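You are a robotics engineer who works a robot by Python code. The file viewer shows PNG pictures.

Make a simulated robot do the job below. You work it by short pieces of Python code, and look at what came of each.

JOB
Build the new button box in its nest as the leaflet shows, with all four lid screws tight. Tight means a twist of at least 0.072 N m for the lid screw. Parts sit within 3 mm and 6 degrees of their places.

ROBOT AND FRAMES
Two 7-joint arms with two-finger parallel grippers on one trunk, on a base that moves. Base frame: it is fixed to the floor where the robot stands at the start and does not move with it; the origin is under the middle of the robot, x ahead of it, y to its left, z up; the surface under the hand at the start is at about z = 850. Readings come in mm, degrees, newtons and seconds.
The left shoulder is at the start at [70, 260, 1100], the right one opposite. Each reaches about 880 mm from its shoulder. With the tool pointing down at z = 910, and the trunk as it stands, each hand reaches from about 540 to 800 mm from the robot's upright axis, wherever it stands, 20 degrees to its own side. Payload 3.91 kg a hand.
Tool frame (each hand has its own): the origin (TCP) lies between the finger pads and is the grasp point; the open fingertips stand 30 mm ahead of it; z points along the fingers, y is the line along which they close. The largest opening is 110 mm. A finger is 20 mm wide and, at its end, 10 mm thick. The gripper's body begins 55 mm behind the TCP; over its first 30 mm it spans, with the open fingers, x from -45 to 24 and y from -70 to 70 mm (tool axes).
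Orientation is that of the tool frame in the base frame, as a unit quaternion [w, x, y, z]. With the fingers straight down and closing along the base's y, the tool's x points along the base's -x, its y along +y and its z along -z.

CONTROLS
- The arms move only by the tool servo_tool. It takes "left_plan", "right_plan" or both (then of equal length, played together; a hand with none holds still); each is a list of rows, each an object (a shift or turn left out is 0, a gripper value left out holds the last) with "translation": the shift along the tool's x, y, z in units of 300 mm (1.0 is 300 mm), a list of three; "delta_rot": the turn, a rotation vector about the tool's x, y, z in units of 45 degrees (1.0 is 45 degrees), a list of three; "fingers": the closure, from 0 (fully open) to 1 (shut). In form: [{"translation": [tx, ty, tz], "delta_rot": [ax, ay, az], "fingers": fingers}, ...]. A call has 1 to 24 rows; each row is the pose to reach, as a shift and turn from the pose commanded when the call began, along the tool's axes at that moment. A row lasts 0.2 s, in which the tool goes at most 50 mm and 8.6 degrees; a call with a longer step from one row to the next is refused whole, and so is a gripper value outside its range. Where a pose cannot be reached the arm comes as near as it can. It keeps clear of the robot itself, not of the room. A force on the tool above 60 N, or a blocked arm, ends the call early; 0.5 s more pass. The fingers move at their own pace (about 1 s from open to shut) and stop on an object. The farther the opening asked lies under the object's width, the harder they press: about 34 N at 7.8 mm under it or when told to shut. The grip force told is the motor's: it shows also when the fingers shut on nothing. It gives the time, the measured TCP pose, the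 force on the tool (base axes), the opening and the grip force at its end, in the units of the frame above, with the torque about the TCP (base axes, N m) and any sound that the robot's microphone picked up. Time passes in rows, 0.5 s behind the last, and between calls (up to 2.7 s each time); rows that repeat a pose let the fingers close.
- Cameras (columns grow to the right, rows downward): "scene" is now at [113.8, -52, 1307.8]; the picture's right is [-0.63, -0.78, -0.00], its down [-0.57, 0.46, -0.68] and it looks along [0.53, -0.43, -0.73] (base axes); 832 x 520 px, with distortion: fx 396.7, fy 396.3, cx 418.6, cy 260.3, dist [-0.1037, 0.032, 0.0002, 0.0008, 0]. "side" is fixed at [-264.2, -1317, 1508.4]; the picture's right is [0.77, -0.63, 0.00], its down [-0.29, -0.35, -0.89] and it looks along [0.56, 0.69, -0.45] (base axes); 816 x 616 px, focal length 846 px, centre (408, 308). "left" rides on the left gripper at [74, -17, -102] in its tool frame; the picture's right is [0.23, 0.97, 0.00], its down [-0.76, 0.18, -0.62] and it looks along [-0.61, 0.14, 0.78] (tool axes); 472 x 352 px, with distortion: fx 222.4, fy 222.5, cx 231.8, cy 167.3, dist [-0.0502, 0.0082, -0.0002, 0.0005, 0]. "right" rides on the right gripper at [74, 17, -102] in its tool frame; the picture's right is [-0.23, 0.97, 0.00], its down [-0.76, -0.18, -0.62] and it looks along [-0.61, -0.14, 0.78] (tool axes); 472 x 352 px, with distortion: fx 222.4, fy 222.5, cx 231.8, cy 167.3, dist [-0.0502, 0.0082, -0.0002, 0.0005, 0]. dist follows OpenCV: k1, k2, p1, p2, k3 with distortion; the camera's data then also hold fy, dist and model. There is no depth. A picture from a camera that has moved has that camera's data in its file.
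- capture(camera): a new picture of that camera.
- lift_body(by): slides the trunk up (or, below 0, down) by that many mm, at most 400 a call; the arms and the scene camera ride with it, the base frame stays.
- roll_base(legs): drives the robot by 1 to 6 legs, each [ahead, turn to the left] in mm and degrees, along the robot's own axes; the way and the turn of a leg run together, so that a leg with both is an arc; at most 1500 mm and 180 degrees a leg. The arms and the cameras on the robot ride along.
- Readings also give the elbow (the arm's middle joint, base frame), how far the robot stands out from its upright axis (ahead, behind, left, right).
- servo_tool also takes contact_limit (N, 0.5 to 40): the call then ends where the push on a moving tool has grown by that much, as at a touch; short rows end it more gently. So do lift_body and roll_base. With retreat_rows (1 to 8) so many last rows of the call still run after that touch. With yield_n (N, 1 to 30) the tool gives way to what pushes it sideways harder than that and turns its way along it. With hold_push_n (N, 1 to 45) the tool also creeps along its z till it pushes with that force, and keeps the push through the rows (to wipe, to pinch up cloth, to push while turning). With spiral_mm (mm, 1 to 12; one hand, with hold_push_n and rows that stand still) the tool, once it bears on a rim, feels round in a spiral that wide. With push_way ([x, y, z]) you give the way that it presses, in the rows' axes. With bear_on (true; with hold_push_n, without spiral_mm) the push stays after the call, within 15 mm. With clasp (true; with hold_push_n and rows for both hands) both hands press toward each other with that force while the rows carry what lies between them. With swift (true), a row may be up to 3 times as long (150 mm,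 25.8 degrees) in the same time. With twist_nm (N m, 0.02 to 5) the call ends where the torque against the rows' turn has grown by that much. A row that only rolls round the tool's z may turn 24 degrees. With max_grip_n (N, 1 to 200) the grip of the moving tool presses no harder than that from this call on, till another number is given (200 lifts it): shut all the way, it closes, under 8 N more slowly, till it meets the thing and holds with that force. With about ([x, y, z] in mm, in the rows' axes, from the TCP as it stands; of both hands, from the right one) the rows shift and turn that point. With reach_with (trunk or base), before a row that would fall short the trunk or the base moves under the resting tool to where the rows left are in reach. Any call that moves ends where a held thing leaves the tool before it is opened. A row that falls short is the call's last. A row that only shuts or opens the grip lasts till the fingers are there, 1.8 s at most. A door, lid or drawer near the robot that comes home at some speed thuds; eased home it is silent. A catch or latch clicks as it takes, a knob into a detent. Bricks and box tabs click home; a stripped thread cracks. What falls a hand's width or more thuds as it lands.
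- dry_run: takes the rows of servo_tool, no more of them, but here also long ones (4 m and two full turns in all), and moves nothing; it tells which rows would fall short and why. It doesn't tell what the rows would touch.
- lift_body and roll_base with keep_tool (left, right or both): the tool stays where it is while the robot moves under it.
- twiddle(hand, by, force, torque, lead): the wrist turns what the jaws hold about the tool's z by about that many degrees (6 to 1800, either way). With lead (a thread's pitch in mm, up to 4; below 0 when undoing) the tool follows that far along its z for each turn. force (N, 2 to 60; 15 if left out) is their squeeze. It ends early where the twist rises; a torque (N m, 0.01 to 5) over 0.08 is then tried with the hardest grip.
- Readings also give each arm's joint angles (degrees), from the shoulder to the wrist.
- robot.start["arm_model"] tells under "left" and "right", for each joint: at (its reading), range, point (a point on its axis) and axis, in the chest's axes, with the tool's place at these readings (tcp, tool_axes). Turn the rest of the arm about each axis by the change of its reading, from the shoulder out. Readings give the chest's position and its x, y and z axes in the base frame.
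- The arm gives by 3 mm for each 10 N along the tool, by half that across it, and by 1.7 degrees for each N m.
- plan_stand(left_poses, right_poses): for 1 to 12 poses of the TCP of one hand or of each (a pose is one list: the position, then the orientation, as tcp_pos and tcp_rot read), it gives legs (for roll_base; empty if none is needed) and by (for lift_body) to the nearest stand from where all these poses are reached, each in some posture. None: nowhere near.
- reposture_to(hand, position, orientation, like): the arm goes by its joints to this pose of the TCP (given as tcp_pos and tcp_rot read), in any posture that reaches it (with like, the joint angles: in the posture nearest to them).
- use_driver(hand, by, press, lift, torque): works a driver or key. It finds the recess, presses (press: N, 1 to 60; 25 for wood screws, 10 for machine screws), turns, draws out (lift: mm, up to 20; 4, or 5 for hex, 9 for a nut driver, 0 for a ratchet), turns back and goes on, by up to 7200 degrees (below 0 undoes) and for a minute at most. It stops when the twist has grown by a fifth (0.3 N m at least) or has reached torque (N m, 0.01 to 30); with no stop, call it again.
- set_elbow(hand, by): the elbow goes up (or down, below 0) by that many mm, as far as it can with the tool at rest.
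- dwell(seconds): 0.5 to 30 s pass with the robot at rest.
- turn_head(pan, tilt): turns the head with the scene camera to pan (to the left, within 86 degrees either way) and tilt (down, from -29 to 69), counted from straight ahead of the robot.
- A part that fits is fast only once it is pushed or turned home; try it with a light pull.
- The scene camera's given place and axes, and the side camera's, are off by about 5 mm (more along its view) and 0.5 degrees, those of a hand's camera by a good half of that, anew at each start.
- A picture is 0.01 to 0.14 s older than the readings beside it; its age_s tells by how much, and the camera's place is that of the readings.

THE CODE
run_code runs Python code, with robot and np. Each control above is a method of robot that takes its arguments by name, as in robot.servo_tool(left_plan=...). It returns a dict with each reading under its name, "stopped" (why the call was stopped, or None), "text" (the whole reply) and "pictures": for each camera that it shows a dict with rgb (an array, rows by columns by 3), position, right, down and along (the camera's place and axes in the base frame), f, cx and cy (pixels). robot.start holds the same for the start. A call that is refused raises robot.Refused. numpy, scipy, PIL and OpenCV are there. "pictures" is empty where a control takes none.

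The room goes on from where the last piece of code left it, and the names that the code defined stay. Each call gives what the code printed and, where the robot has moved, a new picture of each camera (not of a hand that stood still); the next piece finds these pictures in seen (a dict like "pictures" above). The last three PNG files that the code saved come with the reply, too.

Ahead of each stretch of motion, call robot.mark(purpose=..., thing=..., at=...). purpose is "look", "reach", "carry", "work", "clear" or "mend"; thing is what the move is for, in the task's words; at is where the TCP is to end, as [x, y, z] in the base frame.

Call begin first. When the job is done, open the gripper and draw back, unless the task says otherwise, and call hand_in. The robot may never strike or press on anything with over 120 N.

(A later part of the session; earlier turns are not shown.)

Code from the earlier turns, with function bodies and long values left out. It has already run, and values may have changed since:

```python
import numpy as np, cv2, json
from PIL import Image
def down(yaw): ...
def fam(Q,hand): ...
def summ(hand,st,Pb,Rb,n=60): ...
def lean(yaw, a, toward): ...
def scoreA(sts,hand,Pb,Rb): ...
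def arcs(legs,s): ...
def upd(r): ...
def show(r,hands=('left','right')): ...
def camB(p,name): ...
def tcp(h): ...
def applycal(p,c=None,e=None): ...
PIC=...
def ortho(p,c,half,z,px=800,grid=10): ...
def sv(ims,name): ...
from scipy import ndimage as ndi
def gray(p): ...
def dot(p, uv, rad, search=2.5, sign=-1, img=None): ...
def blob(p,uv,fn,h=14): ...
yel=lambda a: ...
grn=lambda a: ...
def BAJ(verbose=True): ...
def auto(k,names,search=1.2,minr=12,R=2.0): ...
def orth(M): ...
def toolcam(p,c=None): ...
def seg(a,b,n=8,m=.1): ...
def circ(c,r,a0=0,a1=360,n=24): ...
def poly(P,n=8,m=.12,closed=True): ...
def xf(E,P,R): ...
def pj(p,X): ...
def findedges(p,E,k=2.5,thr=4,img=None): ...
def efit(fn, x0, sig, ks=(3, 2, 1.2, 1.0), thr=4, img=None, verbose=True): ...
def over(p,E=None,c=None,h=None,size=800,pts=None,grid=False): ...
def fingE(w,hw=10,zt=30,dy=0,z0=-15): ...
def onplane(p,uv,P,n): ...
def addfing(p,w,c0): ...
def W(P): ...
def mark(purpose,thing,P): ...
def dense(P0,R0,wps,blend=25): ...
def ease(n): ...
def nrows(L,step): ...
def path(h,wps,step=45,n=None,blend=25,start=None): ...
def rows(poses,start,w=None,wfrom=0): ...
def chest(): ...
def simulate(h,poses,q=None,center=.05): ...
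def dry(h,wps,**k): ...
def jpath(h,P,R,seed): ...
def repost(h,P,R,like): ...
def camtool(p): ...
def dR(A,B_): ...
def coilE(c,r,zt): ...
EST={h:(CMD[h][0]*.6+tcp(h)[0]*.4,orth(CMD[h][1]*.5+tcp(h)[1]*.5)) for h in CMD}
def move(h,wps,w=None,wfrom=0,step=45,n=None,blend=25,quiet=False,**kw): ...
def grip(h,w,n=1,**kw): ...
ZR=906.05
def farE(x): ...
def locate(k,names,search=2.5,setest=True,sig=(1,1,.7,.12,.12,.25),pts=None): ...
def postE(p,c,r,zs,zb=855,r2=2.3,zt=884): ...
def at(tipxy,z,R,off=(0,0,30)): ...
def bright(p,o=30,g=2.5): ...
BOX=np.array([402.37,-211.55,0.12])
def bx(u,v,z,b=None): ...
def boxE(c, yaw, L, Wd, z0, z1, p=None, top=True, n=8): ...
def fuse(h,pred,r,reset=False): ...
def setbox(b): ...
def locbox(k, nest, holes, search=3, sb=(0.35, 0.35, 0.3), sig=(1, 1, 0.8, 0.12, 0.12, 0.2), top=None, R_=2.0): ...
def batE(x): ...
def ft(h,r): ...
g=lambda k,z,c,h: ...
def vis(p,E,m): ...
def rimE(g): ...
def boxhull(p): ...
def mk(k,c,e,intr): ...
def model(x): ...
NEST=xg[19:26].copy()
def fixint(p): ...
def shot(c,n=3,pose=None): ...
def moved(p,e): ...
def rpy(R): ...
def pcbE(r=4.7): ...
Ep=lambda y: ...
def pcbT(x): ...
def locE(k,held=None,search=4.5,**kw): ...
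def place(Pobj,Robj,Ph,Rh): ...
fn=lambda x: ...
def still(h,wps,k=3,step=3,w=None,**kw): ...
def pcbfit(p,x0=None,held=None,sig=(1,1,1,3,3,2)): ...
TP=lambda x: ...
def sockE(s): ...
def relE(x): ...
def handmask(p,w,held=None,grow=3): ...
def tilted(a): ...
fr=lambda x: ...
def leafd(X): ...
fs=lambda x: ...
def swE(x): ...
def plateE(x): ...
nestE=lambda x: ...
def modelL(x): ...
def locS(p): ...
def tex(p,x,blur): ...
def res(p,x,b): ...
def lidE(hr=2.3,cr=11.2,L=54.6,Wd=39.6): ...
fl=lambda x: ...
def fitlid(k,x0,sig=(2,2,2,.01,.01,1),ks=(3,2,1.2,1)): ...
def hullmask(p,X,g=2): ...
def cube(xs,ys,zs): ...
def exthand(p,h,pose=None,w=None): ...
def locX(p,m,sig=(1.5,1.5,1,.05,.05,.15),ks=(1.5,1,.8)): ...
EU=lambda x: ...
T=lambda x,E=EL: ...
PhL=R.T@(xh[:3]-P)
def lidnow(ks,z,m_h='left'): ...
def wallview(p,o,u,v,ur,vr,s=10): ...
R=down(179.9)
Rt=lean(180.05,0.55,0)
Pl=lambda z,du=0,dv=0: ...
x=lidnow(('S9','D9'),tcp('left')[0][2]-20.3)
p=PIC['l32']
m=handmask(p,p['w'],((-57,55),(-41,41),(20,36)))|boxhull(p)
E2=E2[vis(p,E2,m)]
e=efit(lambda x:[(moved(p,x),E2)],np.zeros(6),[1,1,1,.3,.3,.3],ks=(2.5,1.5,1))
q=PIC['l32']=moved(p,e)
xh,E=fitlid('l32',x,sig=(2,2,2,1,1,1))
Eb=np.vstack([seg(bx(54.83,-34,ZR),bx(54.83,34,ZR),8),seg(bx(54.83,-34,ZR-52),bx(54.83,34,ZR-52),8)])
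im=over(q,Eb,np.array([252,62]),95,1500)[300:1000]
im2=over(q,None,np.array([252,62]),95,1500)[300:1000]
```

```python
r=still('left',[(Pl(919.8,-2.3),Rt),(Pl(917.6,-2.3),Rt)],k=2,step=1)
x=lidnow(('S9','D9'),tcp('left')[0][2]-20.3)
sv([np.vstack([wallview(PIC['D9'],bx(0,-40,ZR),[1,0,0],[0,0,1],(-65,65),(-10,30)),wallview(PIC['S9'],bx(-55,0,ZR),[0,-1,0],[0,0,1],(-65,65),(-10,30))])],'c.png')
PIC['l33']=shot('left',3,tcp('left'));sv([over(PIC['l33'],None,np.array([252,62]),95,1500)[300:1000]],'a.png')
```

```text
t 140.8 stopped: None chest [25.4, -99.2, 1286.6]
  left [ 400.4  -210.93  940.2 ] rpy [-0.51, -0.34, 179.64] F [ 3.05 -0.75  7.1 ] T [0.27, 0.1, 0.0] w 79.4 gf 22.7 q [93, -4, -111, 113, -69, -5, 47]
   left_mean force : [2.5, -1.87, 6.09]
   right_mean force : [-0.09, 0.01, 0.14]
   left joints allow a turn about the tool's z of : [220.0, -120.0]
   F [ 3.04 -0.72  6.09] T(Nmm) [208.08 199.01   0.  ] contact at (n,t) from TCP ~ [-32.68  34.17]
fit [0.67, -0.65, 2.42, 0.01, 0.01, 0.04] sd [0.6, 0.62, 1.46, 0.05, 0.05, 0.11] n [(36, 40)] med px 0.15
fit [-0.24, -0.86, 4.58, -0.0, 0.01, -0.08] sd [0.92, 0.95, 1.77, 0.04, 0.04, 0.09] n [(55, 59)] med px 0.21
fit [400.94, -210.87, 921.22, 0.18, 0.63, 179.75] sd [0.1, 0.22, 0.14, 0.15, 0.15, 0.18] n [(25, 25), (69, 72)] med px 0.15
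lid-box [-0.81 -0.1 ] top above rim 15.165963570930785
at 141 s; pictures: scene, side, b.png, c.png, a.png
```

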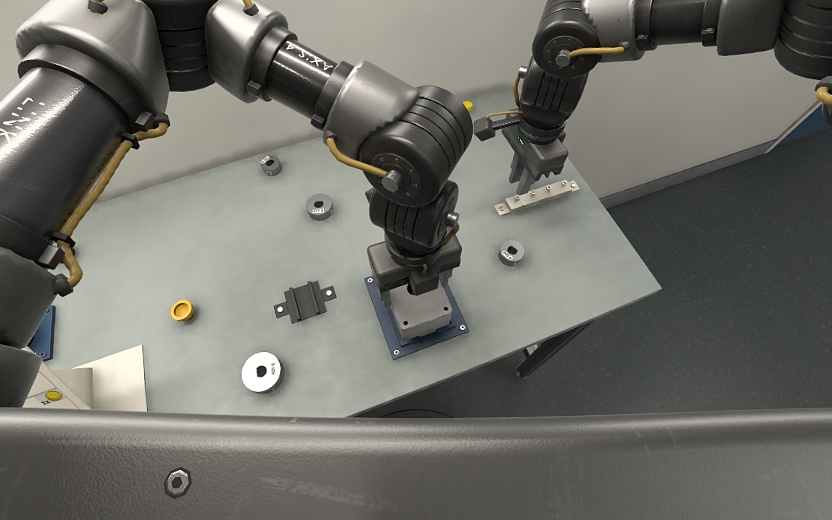

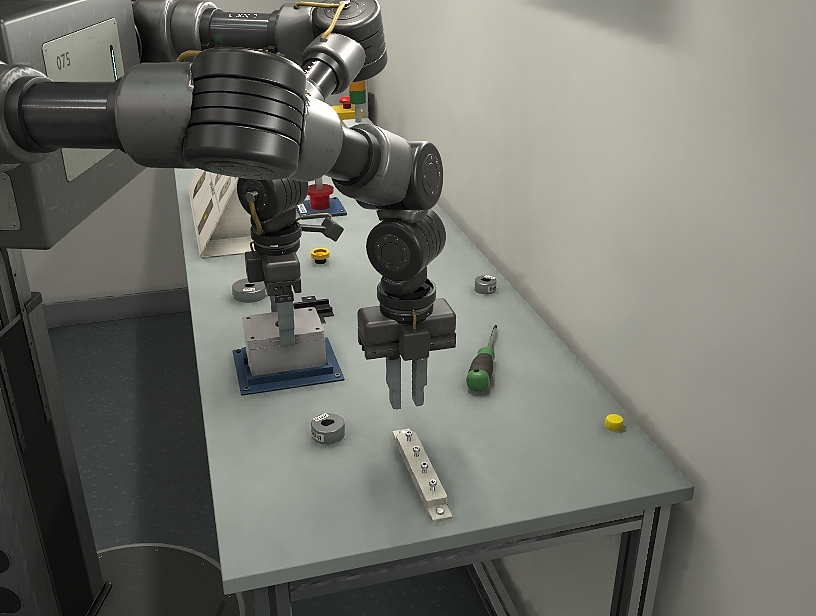

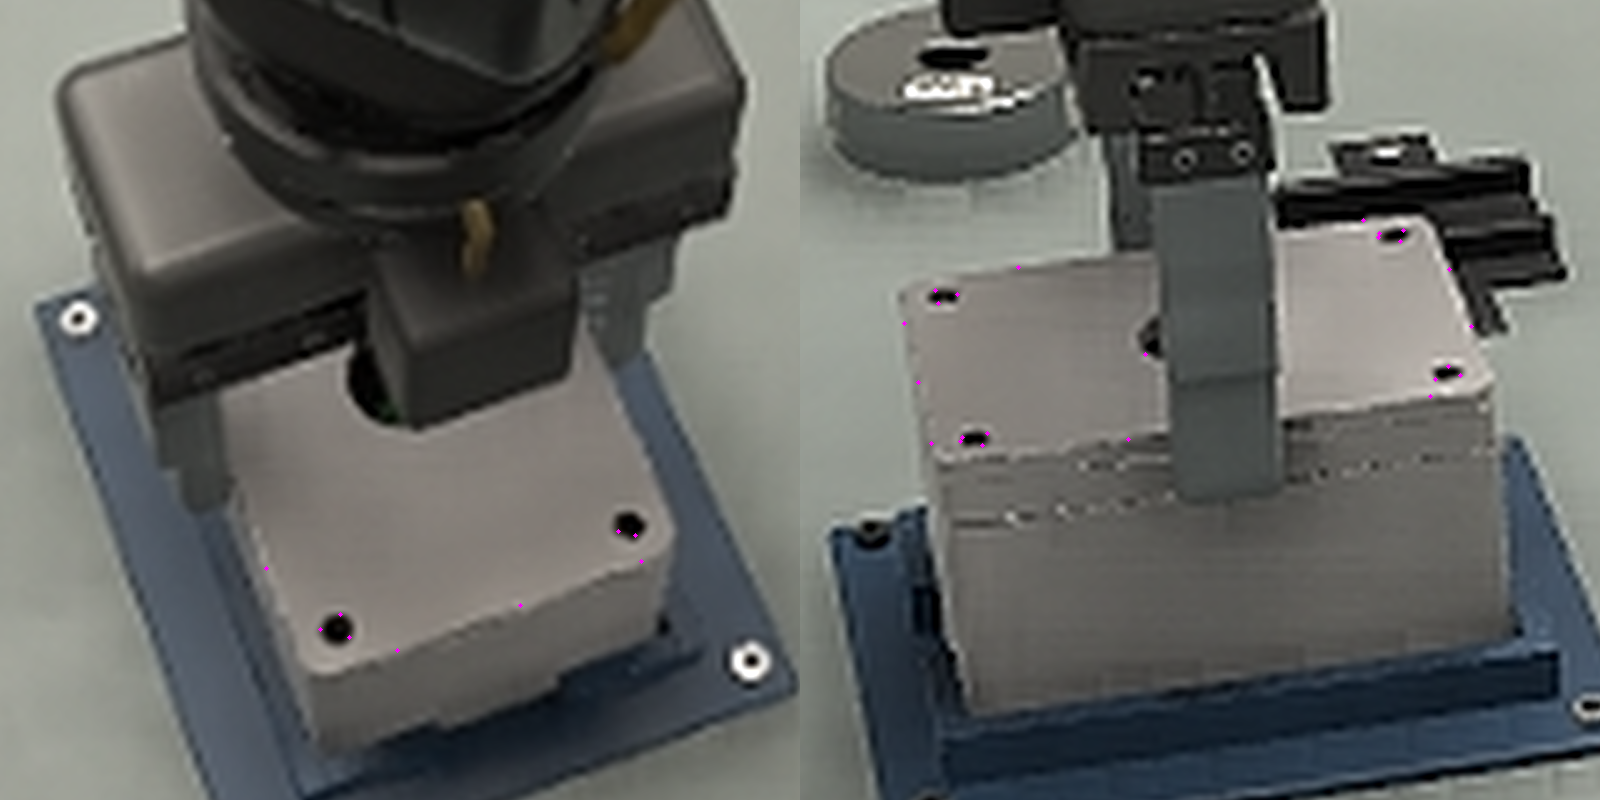

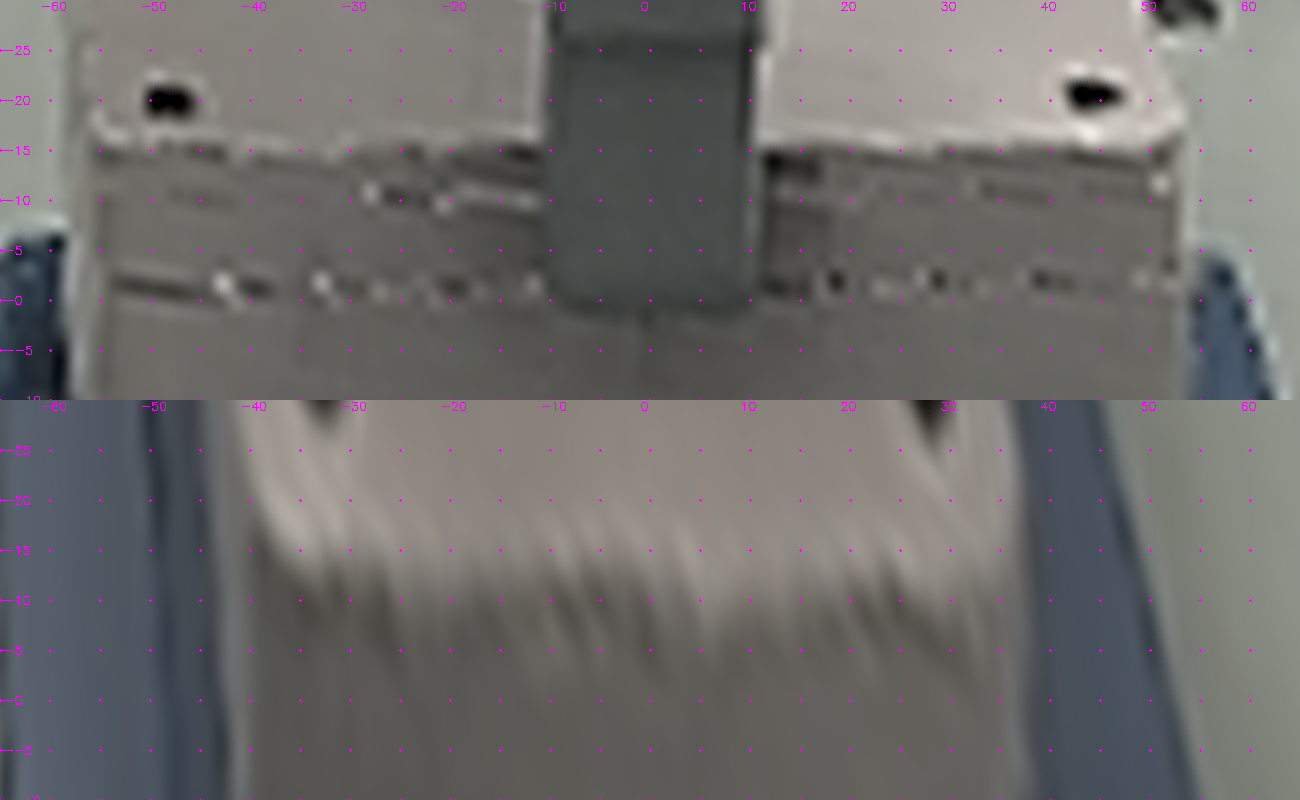

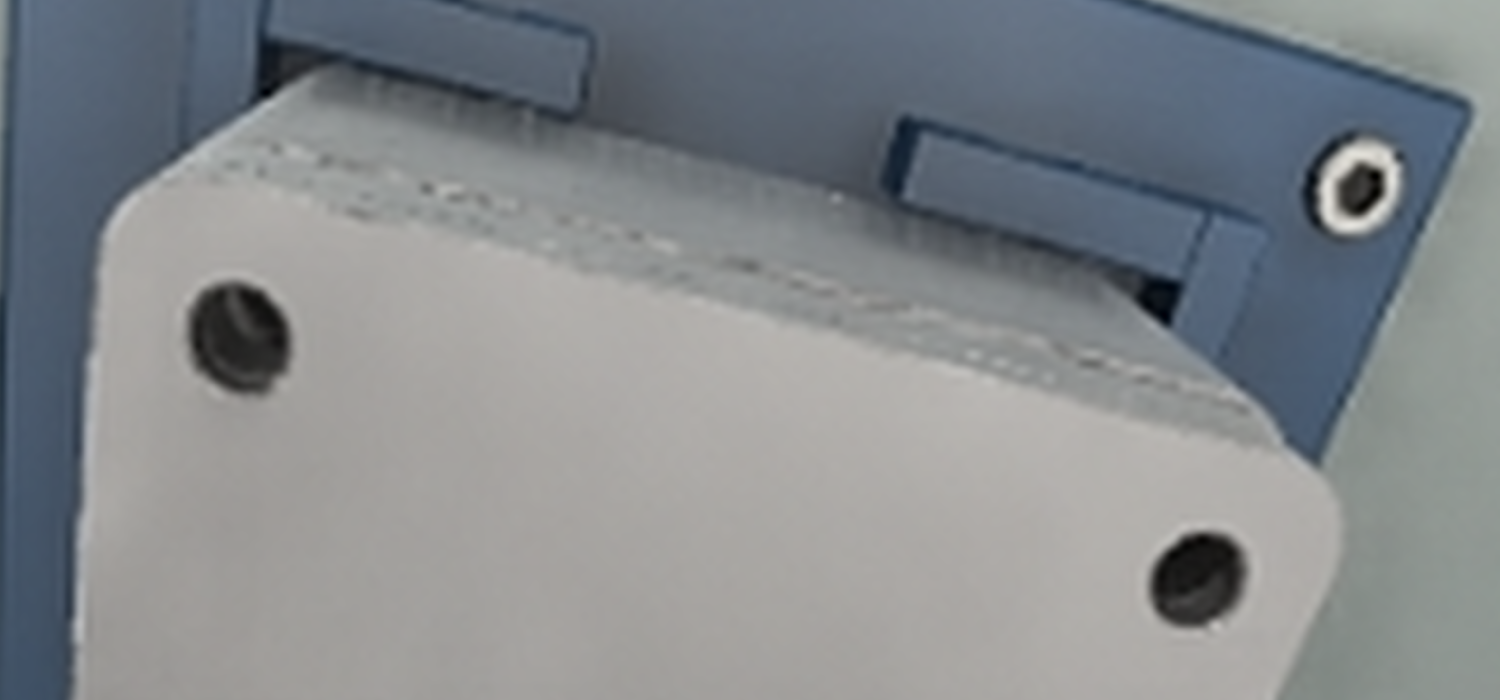

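```python
r=still('left',[(Pl(913.2,-1.2),Rt)],k=2,step=1.6)
x=lidnow(('S9','D9'),tcp('left')[0][2]-20.3)
sv([np.vstack([wallview(PIC['D9'],bx(0,-40,ZR),[1,0,0],[0,0,1],(-65,65),(-10,30)),wallview(PIC['S9'],bx(-55,0,ZR),[0,-1,0],[0,0,1],(-65,65),(-10,30))])],'c.png')
PIC['l33']=shot('left',3,tcp('left'));sv([over(PIC['l33'],None,np.array([252,62]),95,1500)[300:1000]],'a.png')
```

```text
t 141.9 stopped: None chest [23.6, -98.1, 1285.6]
  left [ 401.81 -210.65  940.4 ] rpy [-0.65, -0.25, 179.64] F [ 2.39  1.03 16.9 ] T [0.3, 0.05, -0.05] w 79.4 gf 23.1 q [93, -4, -112, 113, -69, -5, 46]
   left_mean force : [2.08, -0.34, 16.91]
   right_mean force : [-0.28, -0.01, -0.15]
   left joints allow a turn about the tool's z of : [220.0, -120.0]
   F [ 2.04  0.51 16.91] T(Nmm) [255.47 165.03 -50.  ] contact at (n,t) from TCP ~ [-9.76 15.11]
fit [0.71, -0.54, 2.52, 0.01, 0.01, -0.02] sd [0.6, 0.61, 1.47, 0.05, 0.05, 0.11] n [(36, 40)] med px 0.16
fit [0.08, -0.7, 2.58, 0.01, 0.01, -0.02] sd [0.91, 0.95, 1.78, 0.04, 0.04, 0.08] n [(53, 59)] med px 0.2
fit [401.24, -211.02, 920.99, -0.15, 0.11, 179.49] sd [0.11, 0.22, 0.15, 0.17, 0.17, 0.21] n [(26, 26), (71, 71)] med px 0.2
lid-box [-0.52 -0.25] top above rim 14.938151467492162
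at 142 s; pictures: scene, side, b.png, c.png, a.png
```

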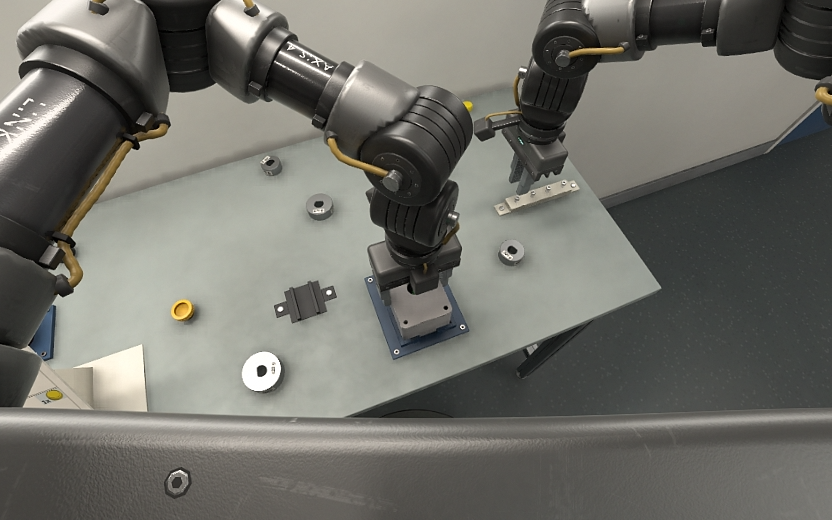

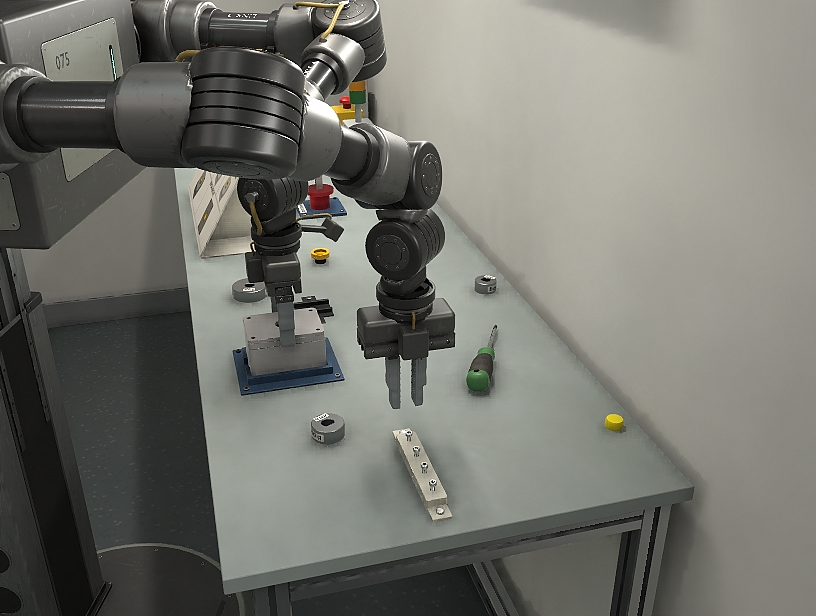

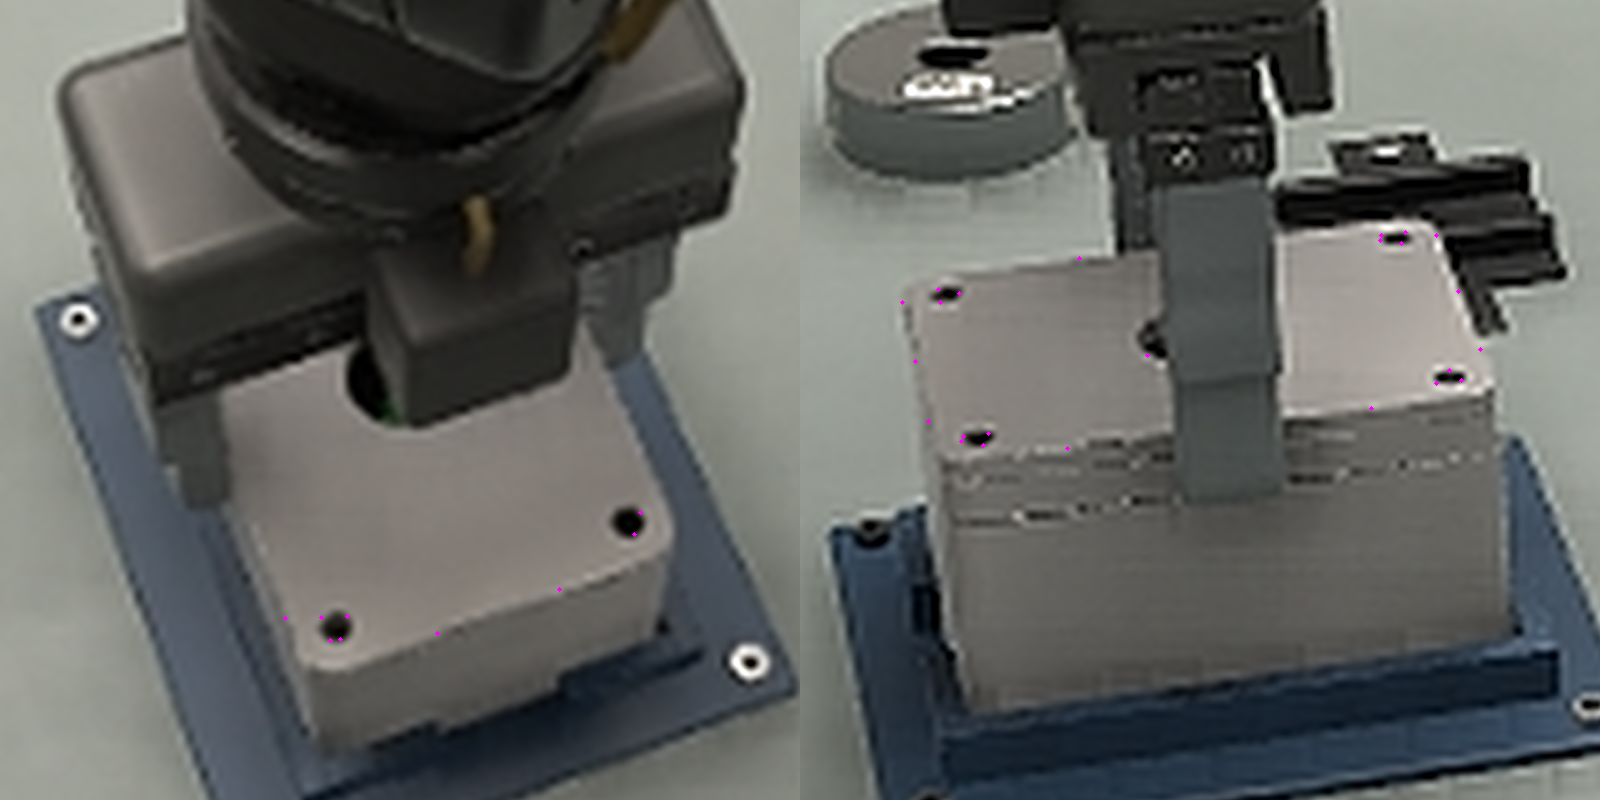

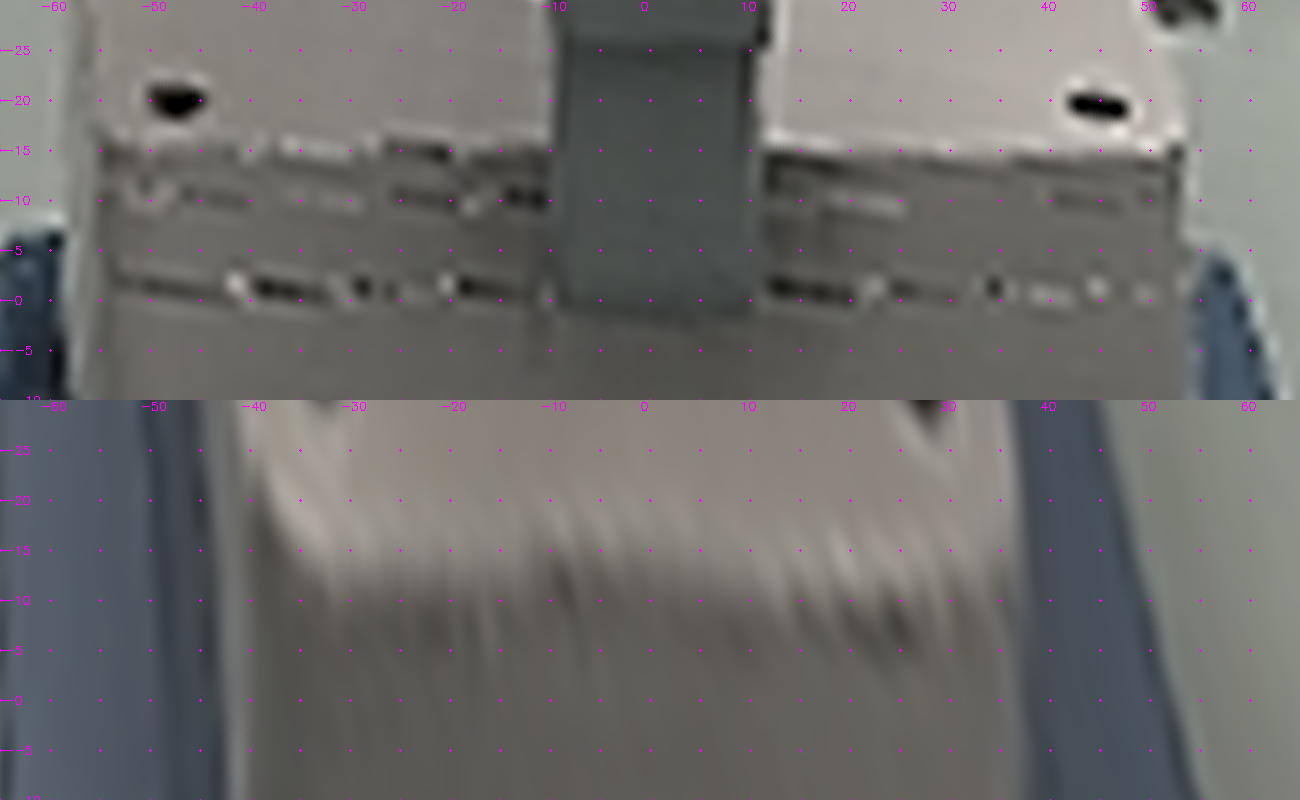

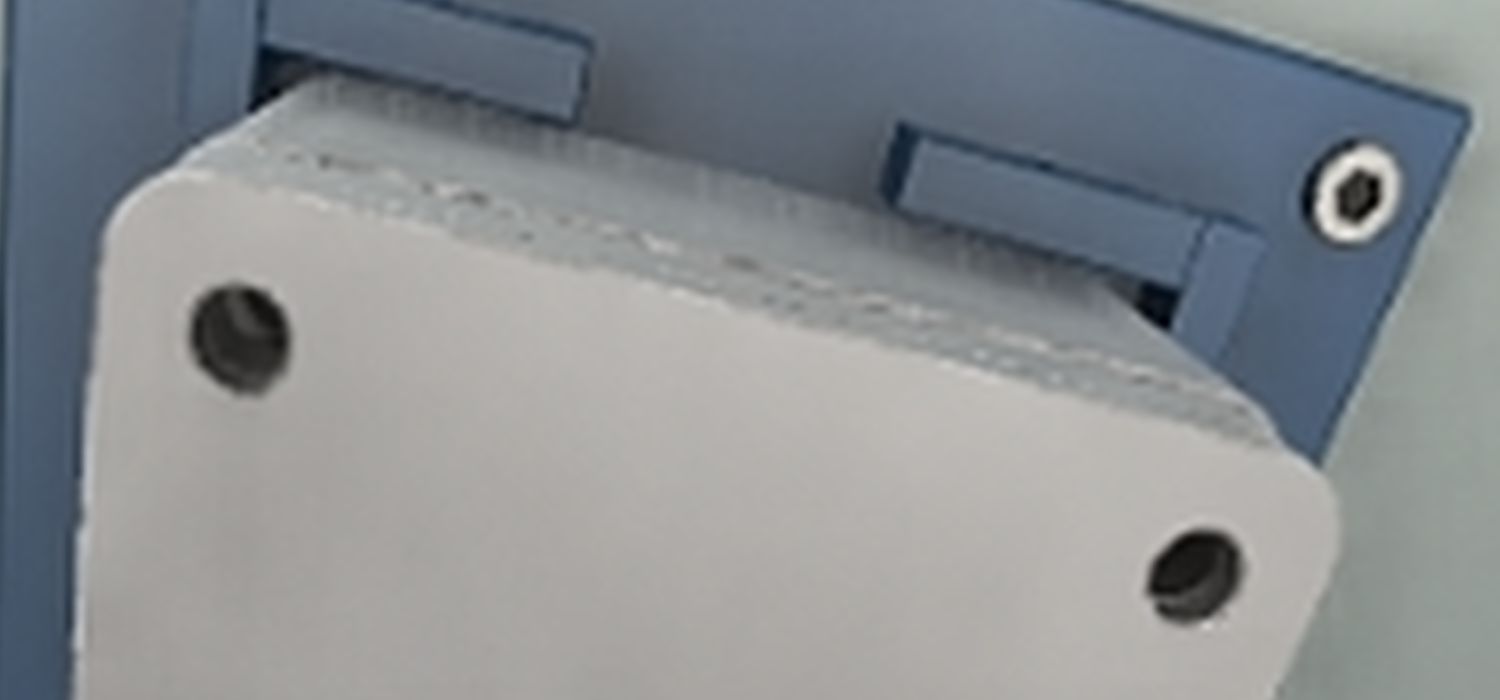

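```python
def prof(p,us,v=-40,zs=np.arange(-6,28,.1)):
    X=np.array([[bx(u,v,ZR+z) for u in us] for z in zs]);uv=pj(p,X.reshape(-1,3));a=np.asarray(p['rgb'],float).mean(2)
    return zs,ndi.map_coordinates(a,[uv[:,1],uv[:,0]],order=1).reshape(len(zs),-1).mean(1)
def plot(curves,name,W_=1400,H_=700):
    im=np.full((H_,W_,3),255,np.uint8);xs=np.concatenate([c[0] for c in curves]);ys=np.concatenate([c[1] for c in curves])
    fx=lambda x:((x-xs.min())/(np.ptp(xs))*(W_-40)+20);fy=lambda y:(H_-20-(y-ys.min())/np.ptp(ys)*(H_-40))
    for g in np.arange(np.ceil(xs.min()),xs.max(),1): cv2.line(im,(int(fx(g)),0),(int(fx(g)),H_),(220,220,220));cv2.putText(im,f'{g:.0f}',(int(fx(g))-6,H_-4),0,.4,(0,0,0),1)
    for (x_,y_),col in zip(curves,[(255,0,0),(0,160,0),(0,0,255),(0,0,0),(200,120,0),(200,0,200)]): cv2.polylines(im,[np.c_[fx(x_),fy(y_)].astype(np.int32)],False,col,2)
    Image.fromarray(im).save(name)
us=np.r_[np.arange(-36,-13,.3),np.arange(15,36,.3)]
cs=[]
for k in('D5','D6','D7','D9'):
    p=dict(PIC['D6']);p['rgb']=PIC[k]['rgb'];cs.append(prof(p,us))
plot(cs,'a.png')
```

```text
at 142 s; pictures: a.png
```

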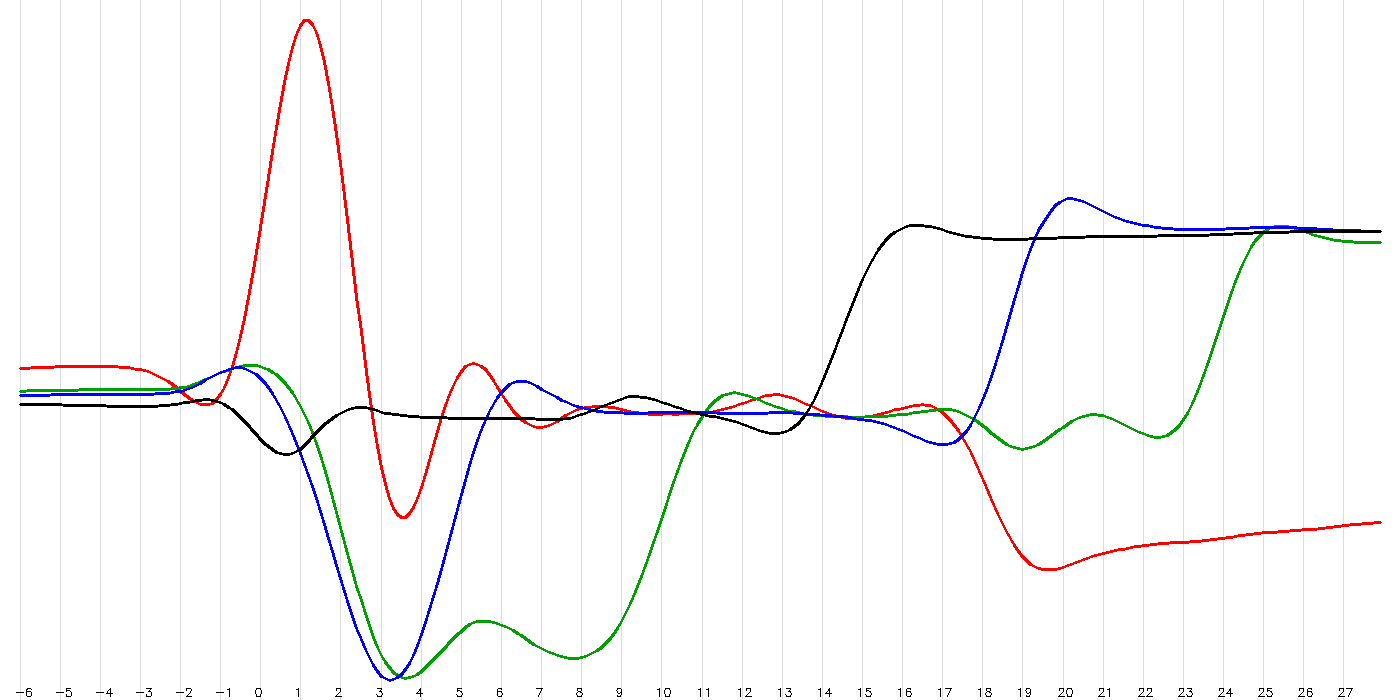

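```python
PIC['r24']=shot('right',6)
s1=np.array([523.5,-457,872.])
sv([over(PIC[k],None,pj(PIC[k],s1[None])[0],h_,500,grid=True) for k,h_ in(('r24',14),('S9',14),('D9',14))],'a.png')
s4=np.array([525,-545,870.])
sv([over(PIC[k],None,pj(PIC[k],s4[None])[0],h_,700) for k,h_ in(('D9',26),('r16',40))],'b.png')
bz=np.array([524,160,862.])
sv([over(PIC[k],None,pj(PIC[k],bz[None])[0],h_,500) for k,h_ in(('l12',40),('S9',20),('D5',16))],'c.png')
P,R=EST['left']
for ps in(180,150,120):
    dry('left',[(P+[0,0,45],R),(np.array([524,160,945.]),down(ps))])
```

```text
left sim(ok,margin,leaf,j7) [(True, 16, 274, 48), (True, 17, 272, 49), (True, 17, 261, 48), (True, 14, 249, 46), (True, 10, 233, 42), (True, 7, 217, 37), (True, 6, 202, 29), (True, 6, 173, 20), (True, 8, 136, 10), (True, 10, 110, 0), (True, 12, 101, -4)] (True, 12, 101, -4) allok True minleaf 101 [  96.   65. -118.  132.  -71.  -13.   -4.]
11 every row is in reach
left sim(ok,margin,leaf,j7) [(True, 16, 274, 48), (True, 17, 272, 48), (True, 18, 261, 43), (True, 14, 249, 38), (True, 10, 234, 30), (True, 7, 217, 21), (True, 6, 202, 10), (True, 6, 173, -2), (True, 8, 136, -16), (True, 10, 110, -28), (True, 12, 101, -34)] (True, 12, 101, -34) allok True minleaf 101 [  96.   65. -118.  132.  -71.  -13.  -34.]
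11 every row is in reach
left sim(ok,margin,leaf,j7) [(True, 16, 274, 48), (True, 17, 273, 46), (True, 18, 262, 38), (True, 14, 250, 29), (True, 10, 234, 18), (True, 7, 217, 6), (True, 6, 202, -9), (True, 6, 173, -25), (True, 8, 136, -42), (True, 10, 110, -57), (True, 12, 101, -64)] (True, 12, 101, -64) allok True minleaf 101 [  96.   65. -118.  132.  -71.  -13.  -64.]
11 every row is in reach
at 142 s; pictures: scene, side, a.png, b.png, c.png
```

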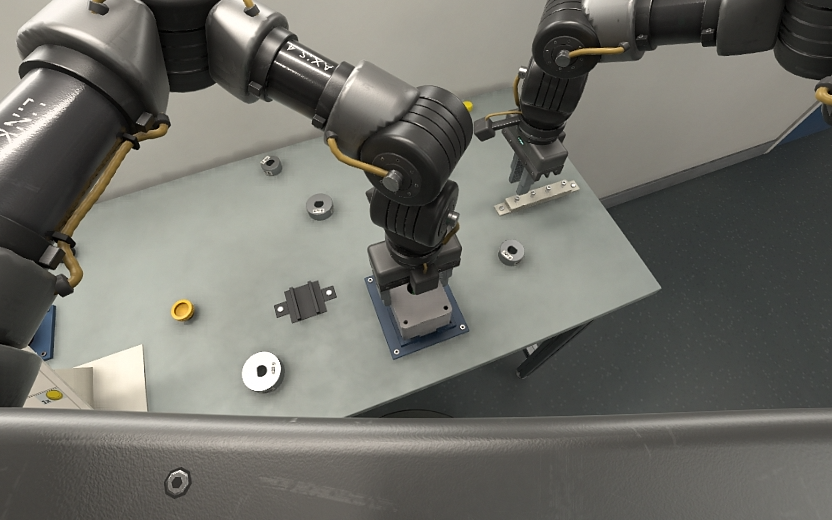

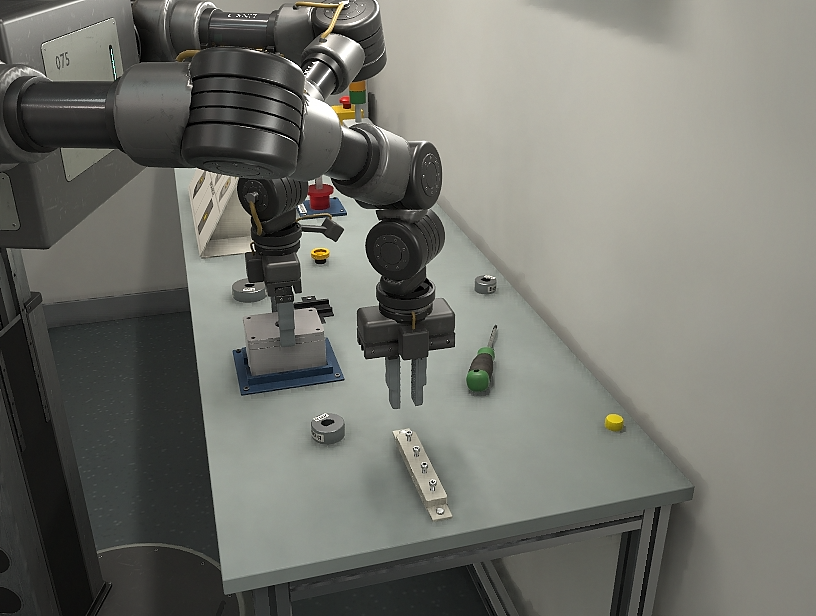

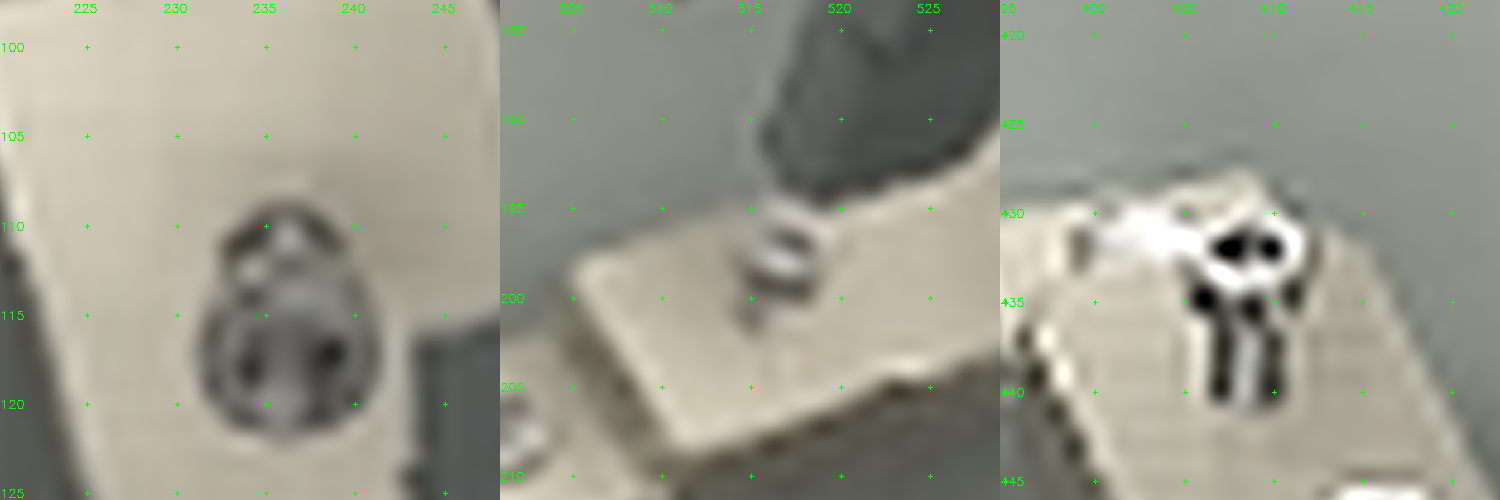

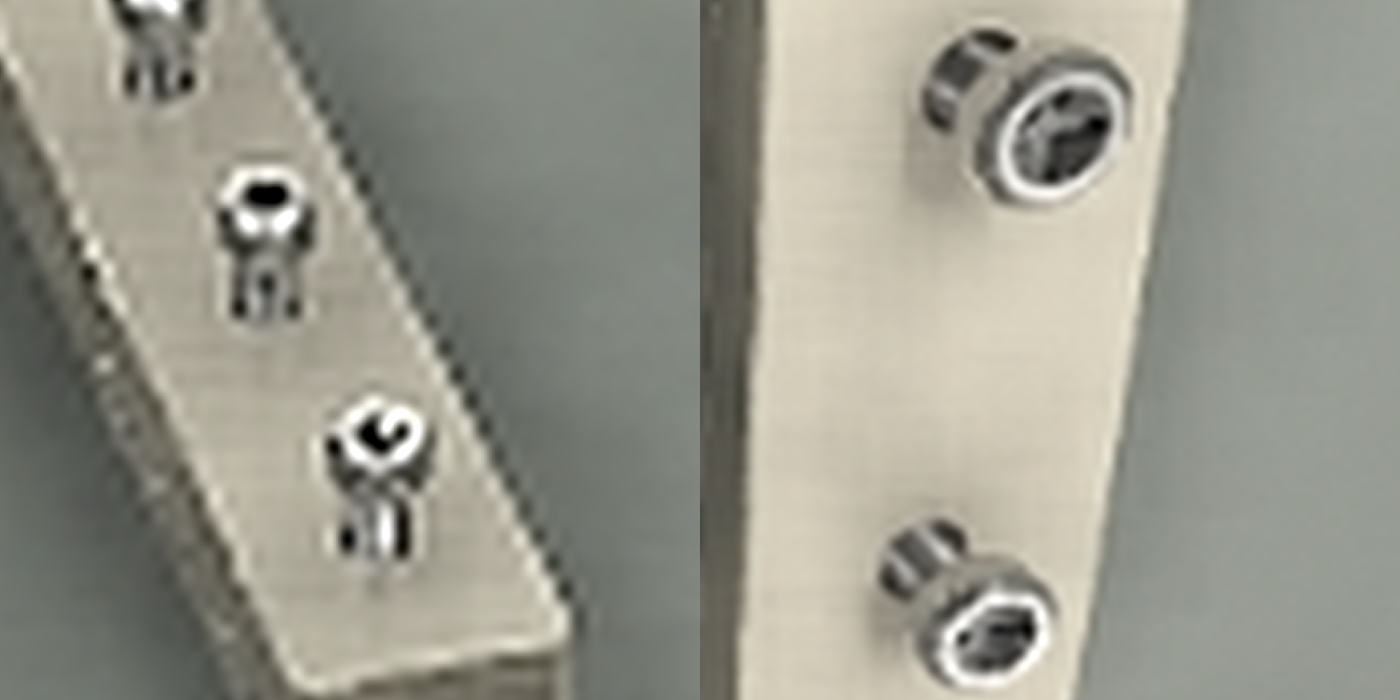

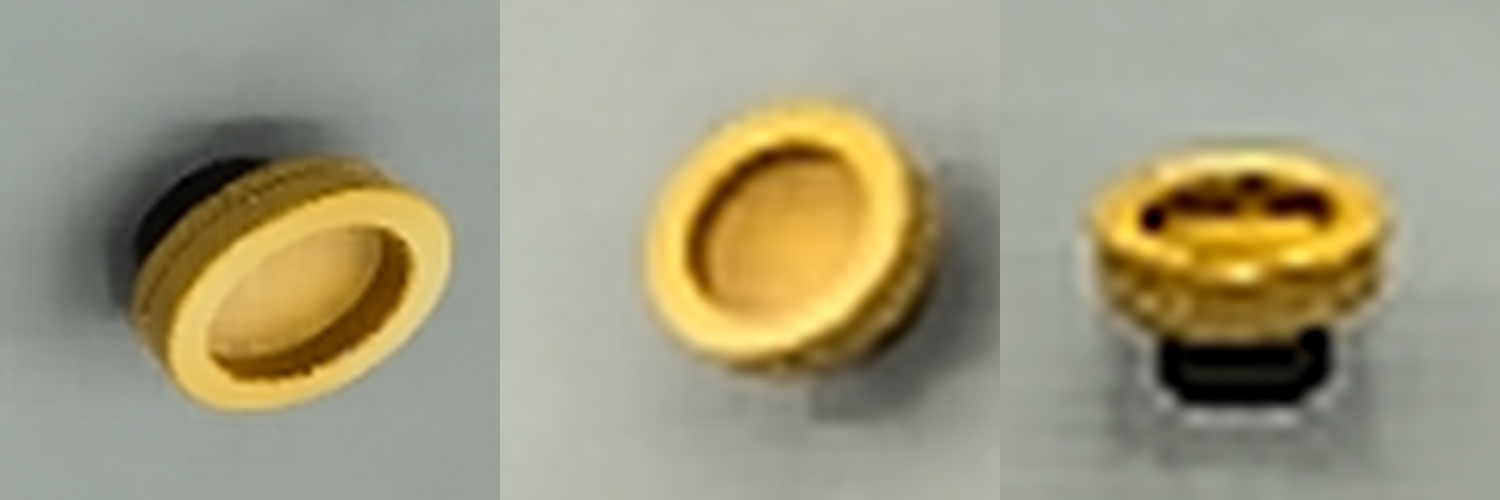

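```python
P,R=EST['left'];Pc=np.array([500,80,955.])
mark('clear','lid',Pc)
r=move('left',[(P+[0.3,0,6],R)],w=96,n=3,wfrom=1,quiet=True)
P,R=EST['left']
r=move('left',[(P+[0,0,50],R),(Pc,down(180))],blend=20)
def lidnow(ks,z):
    x0=np.r_[BOX[:2],z,0,0,180];Q={}
    for k,cam in zip(ks,('scene','side')):
        p=shot(cam,4);mh=exthand(p,'left')|exthand(p,'right');mb=hullmask(p,cube((-56,56),(-41,41),(854,z))+[BOX[0],BOX[1],0])
        PIC[k]=q=locX(p,mh|mb);Q[k]=vis(q,T(x0),mh)
    x=efit(lambda x:[(PIC[k],T(x)[Q[k]]) for k in Q],x0,[2,2,3,.7,.7,.5],ks=(2.5,1.5,1,.8))
    print('lid-box',x[:2]-BOX[:2],'top above rim',x[2]-ZR)
    sv([over(PIC[k],T(x)[Q[k]][::3],pj(PIC[k],bx(0,0,ZR)[None])[0],55,800) for k in Q],'b.png');return x
xL=lidnow(('S10','D10'),920.7)
PIC['r25']=shot('right',5);PIC['l34']=shot('left')
print(tcp('right')[0],EST['right'][0])
```

```text
t 145.3 stopped: None chest [24.2, -100.7, 1284.3]
  left [500.41  78.93 954.1 ] rpy [0.4, 0.32, 179.97] F [0.24 0.21 0.  ] T [-0.01, 0.0, -0.01] w 96.2 gf 0.0 q [98, 49, -120, 138, -70, -14, 17]
   left joints allow a turn about the tool's z of : [190.0, -150.0]
    read-aim [ 0.41 -1.07 -0.9 ] est [500.14  79.64 954.7 ]
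fit [0.48, -0.58, 1.59, 0.02, -0.0, -0.02] sd [0.56, 0.6, 0.86, 0.05, 0.05, 0.08] n [(61, 61)] med px 0.15
fit [-0.11, -0.72, 3.83, 0.0, 0.01, -0.05] sd [0.91, 0.94, 1.83, 0.04, 0.04, 0.08] n [(54, 59)] med px 0.17
fit [401.4, -210.72, 920.65, -0.16, -0.16, 180.0] sd [0.08, 0.07, 0.08, 0.14, 0.12, 0.1] n [(96, 96), (95, 96)] med px 0.2
lid-box [-0.36  0.05] top above rim 14.595794827226314
[ 521.31 -452.81  943.6 ] [ 522.91 -452.27  944.78]
at 145 s; pictures: scene, left, side, b.png
```

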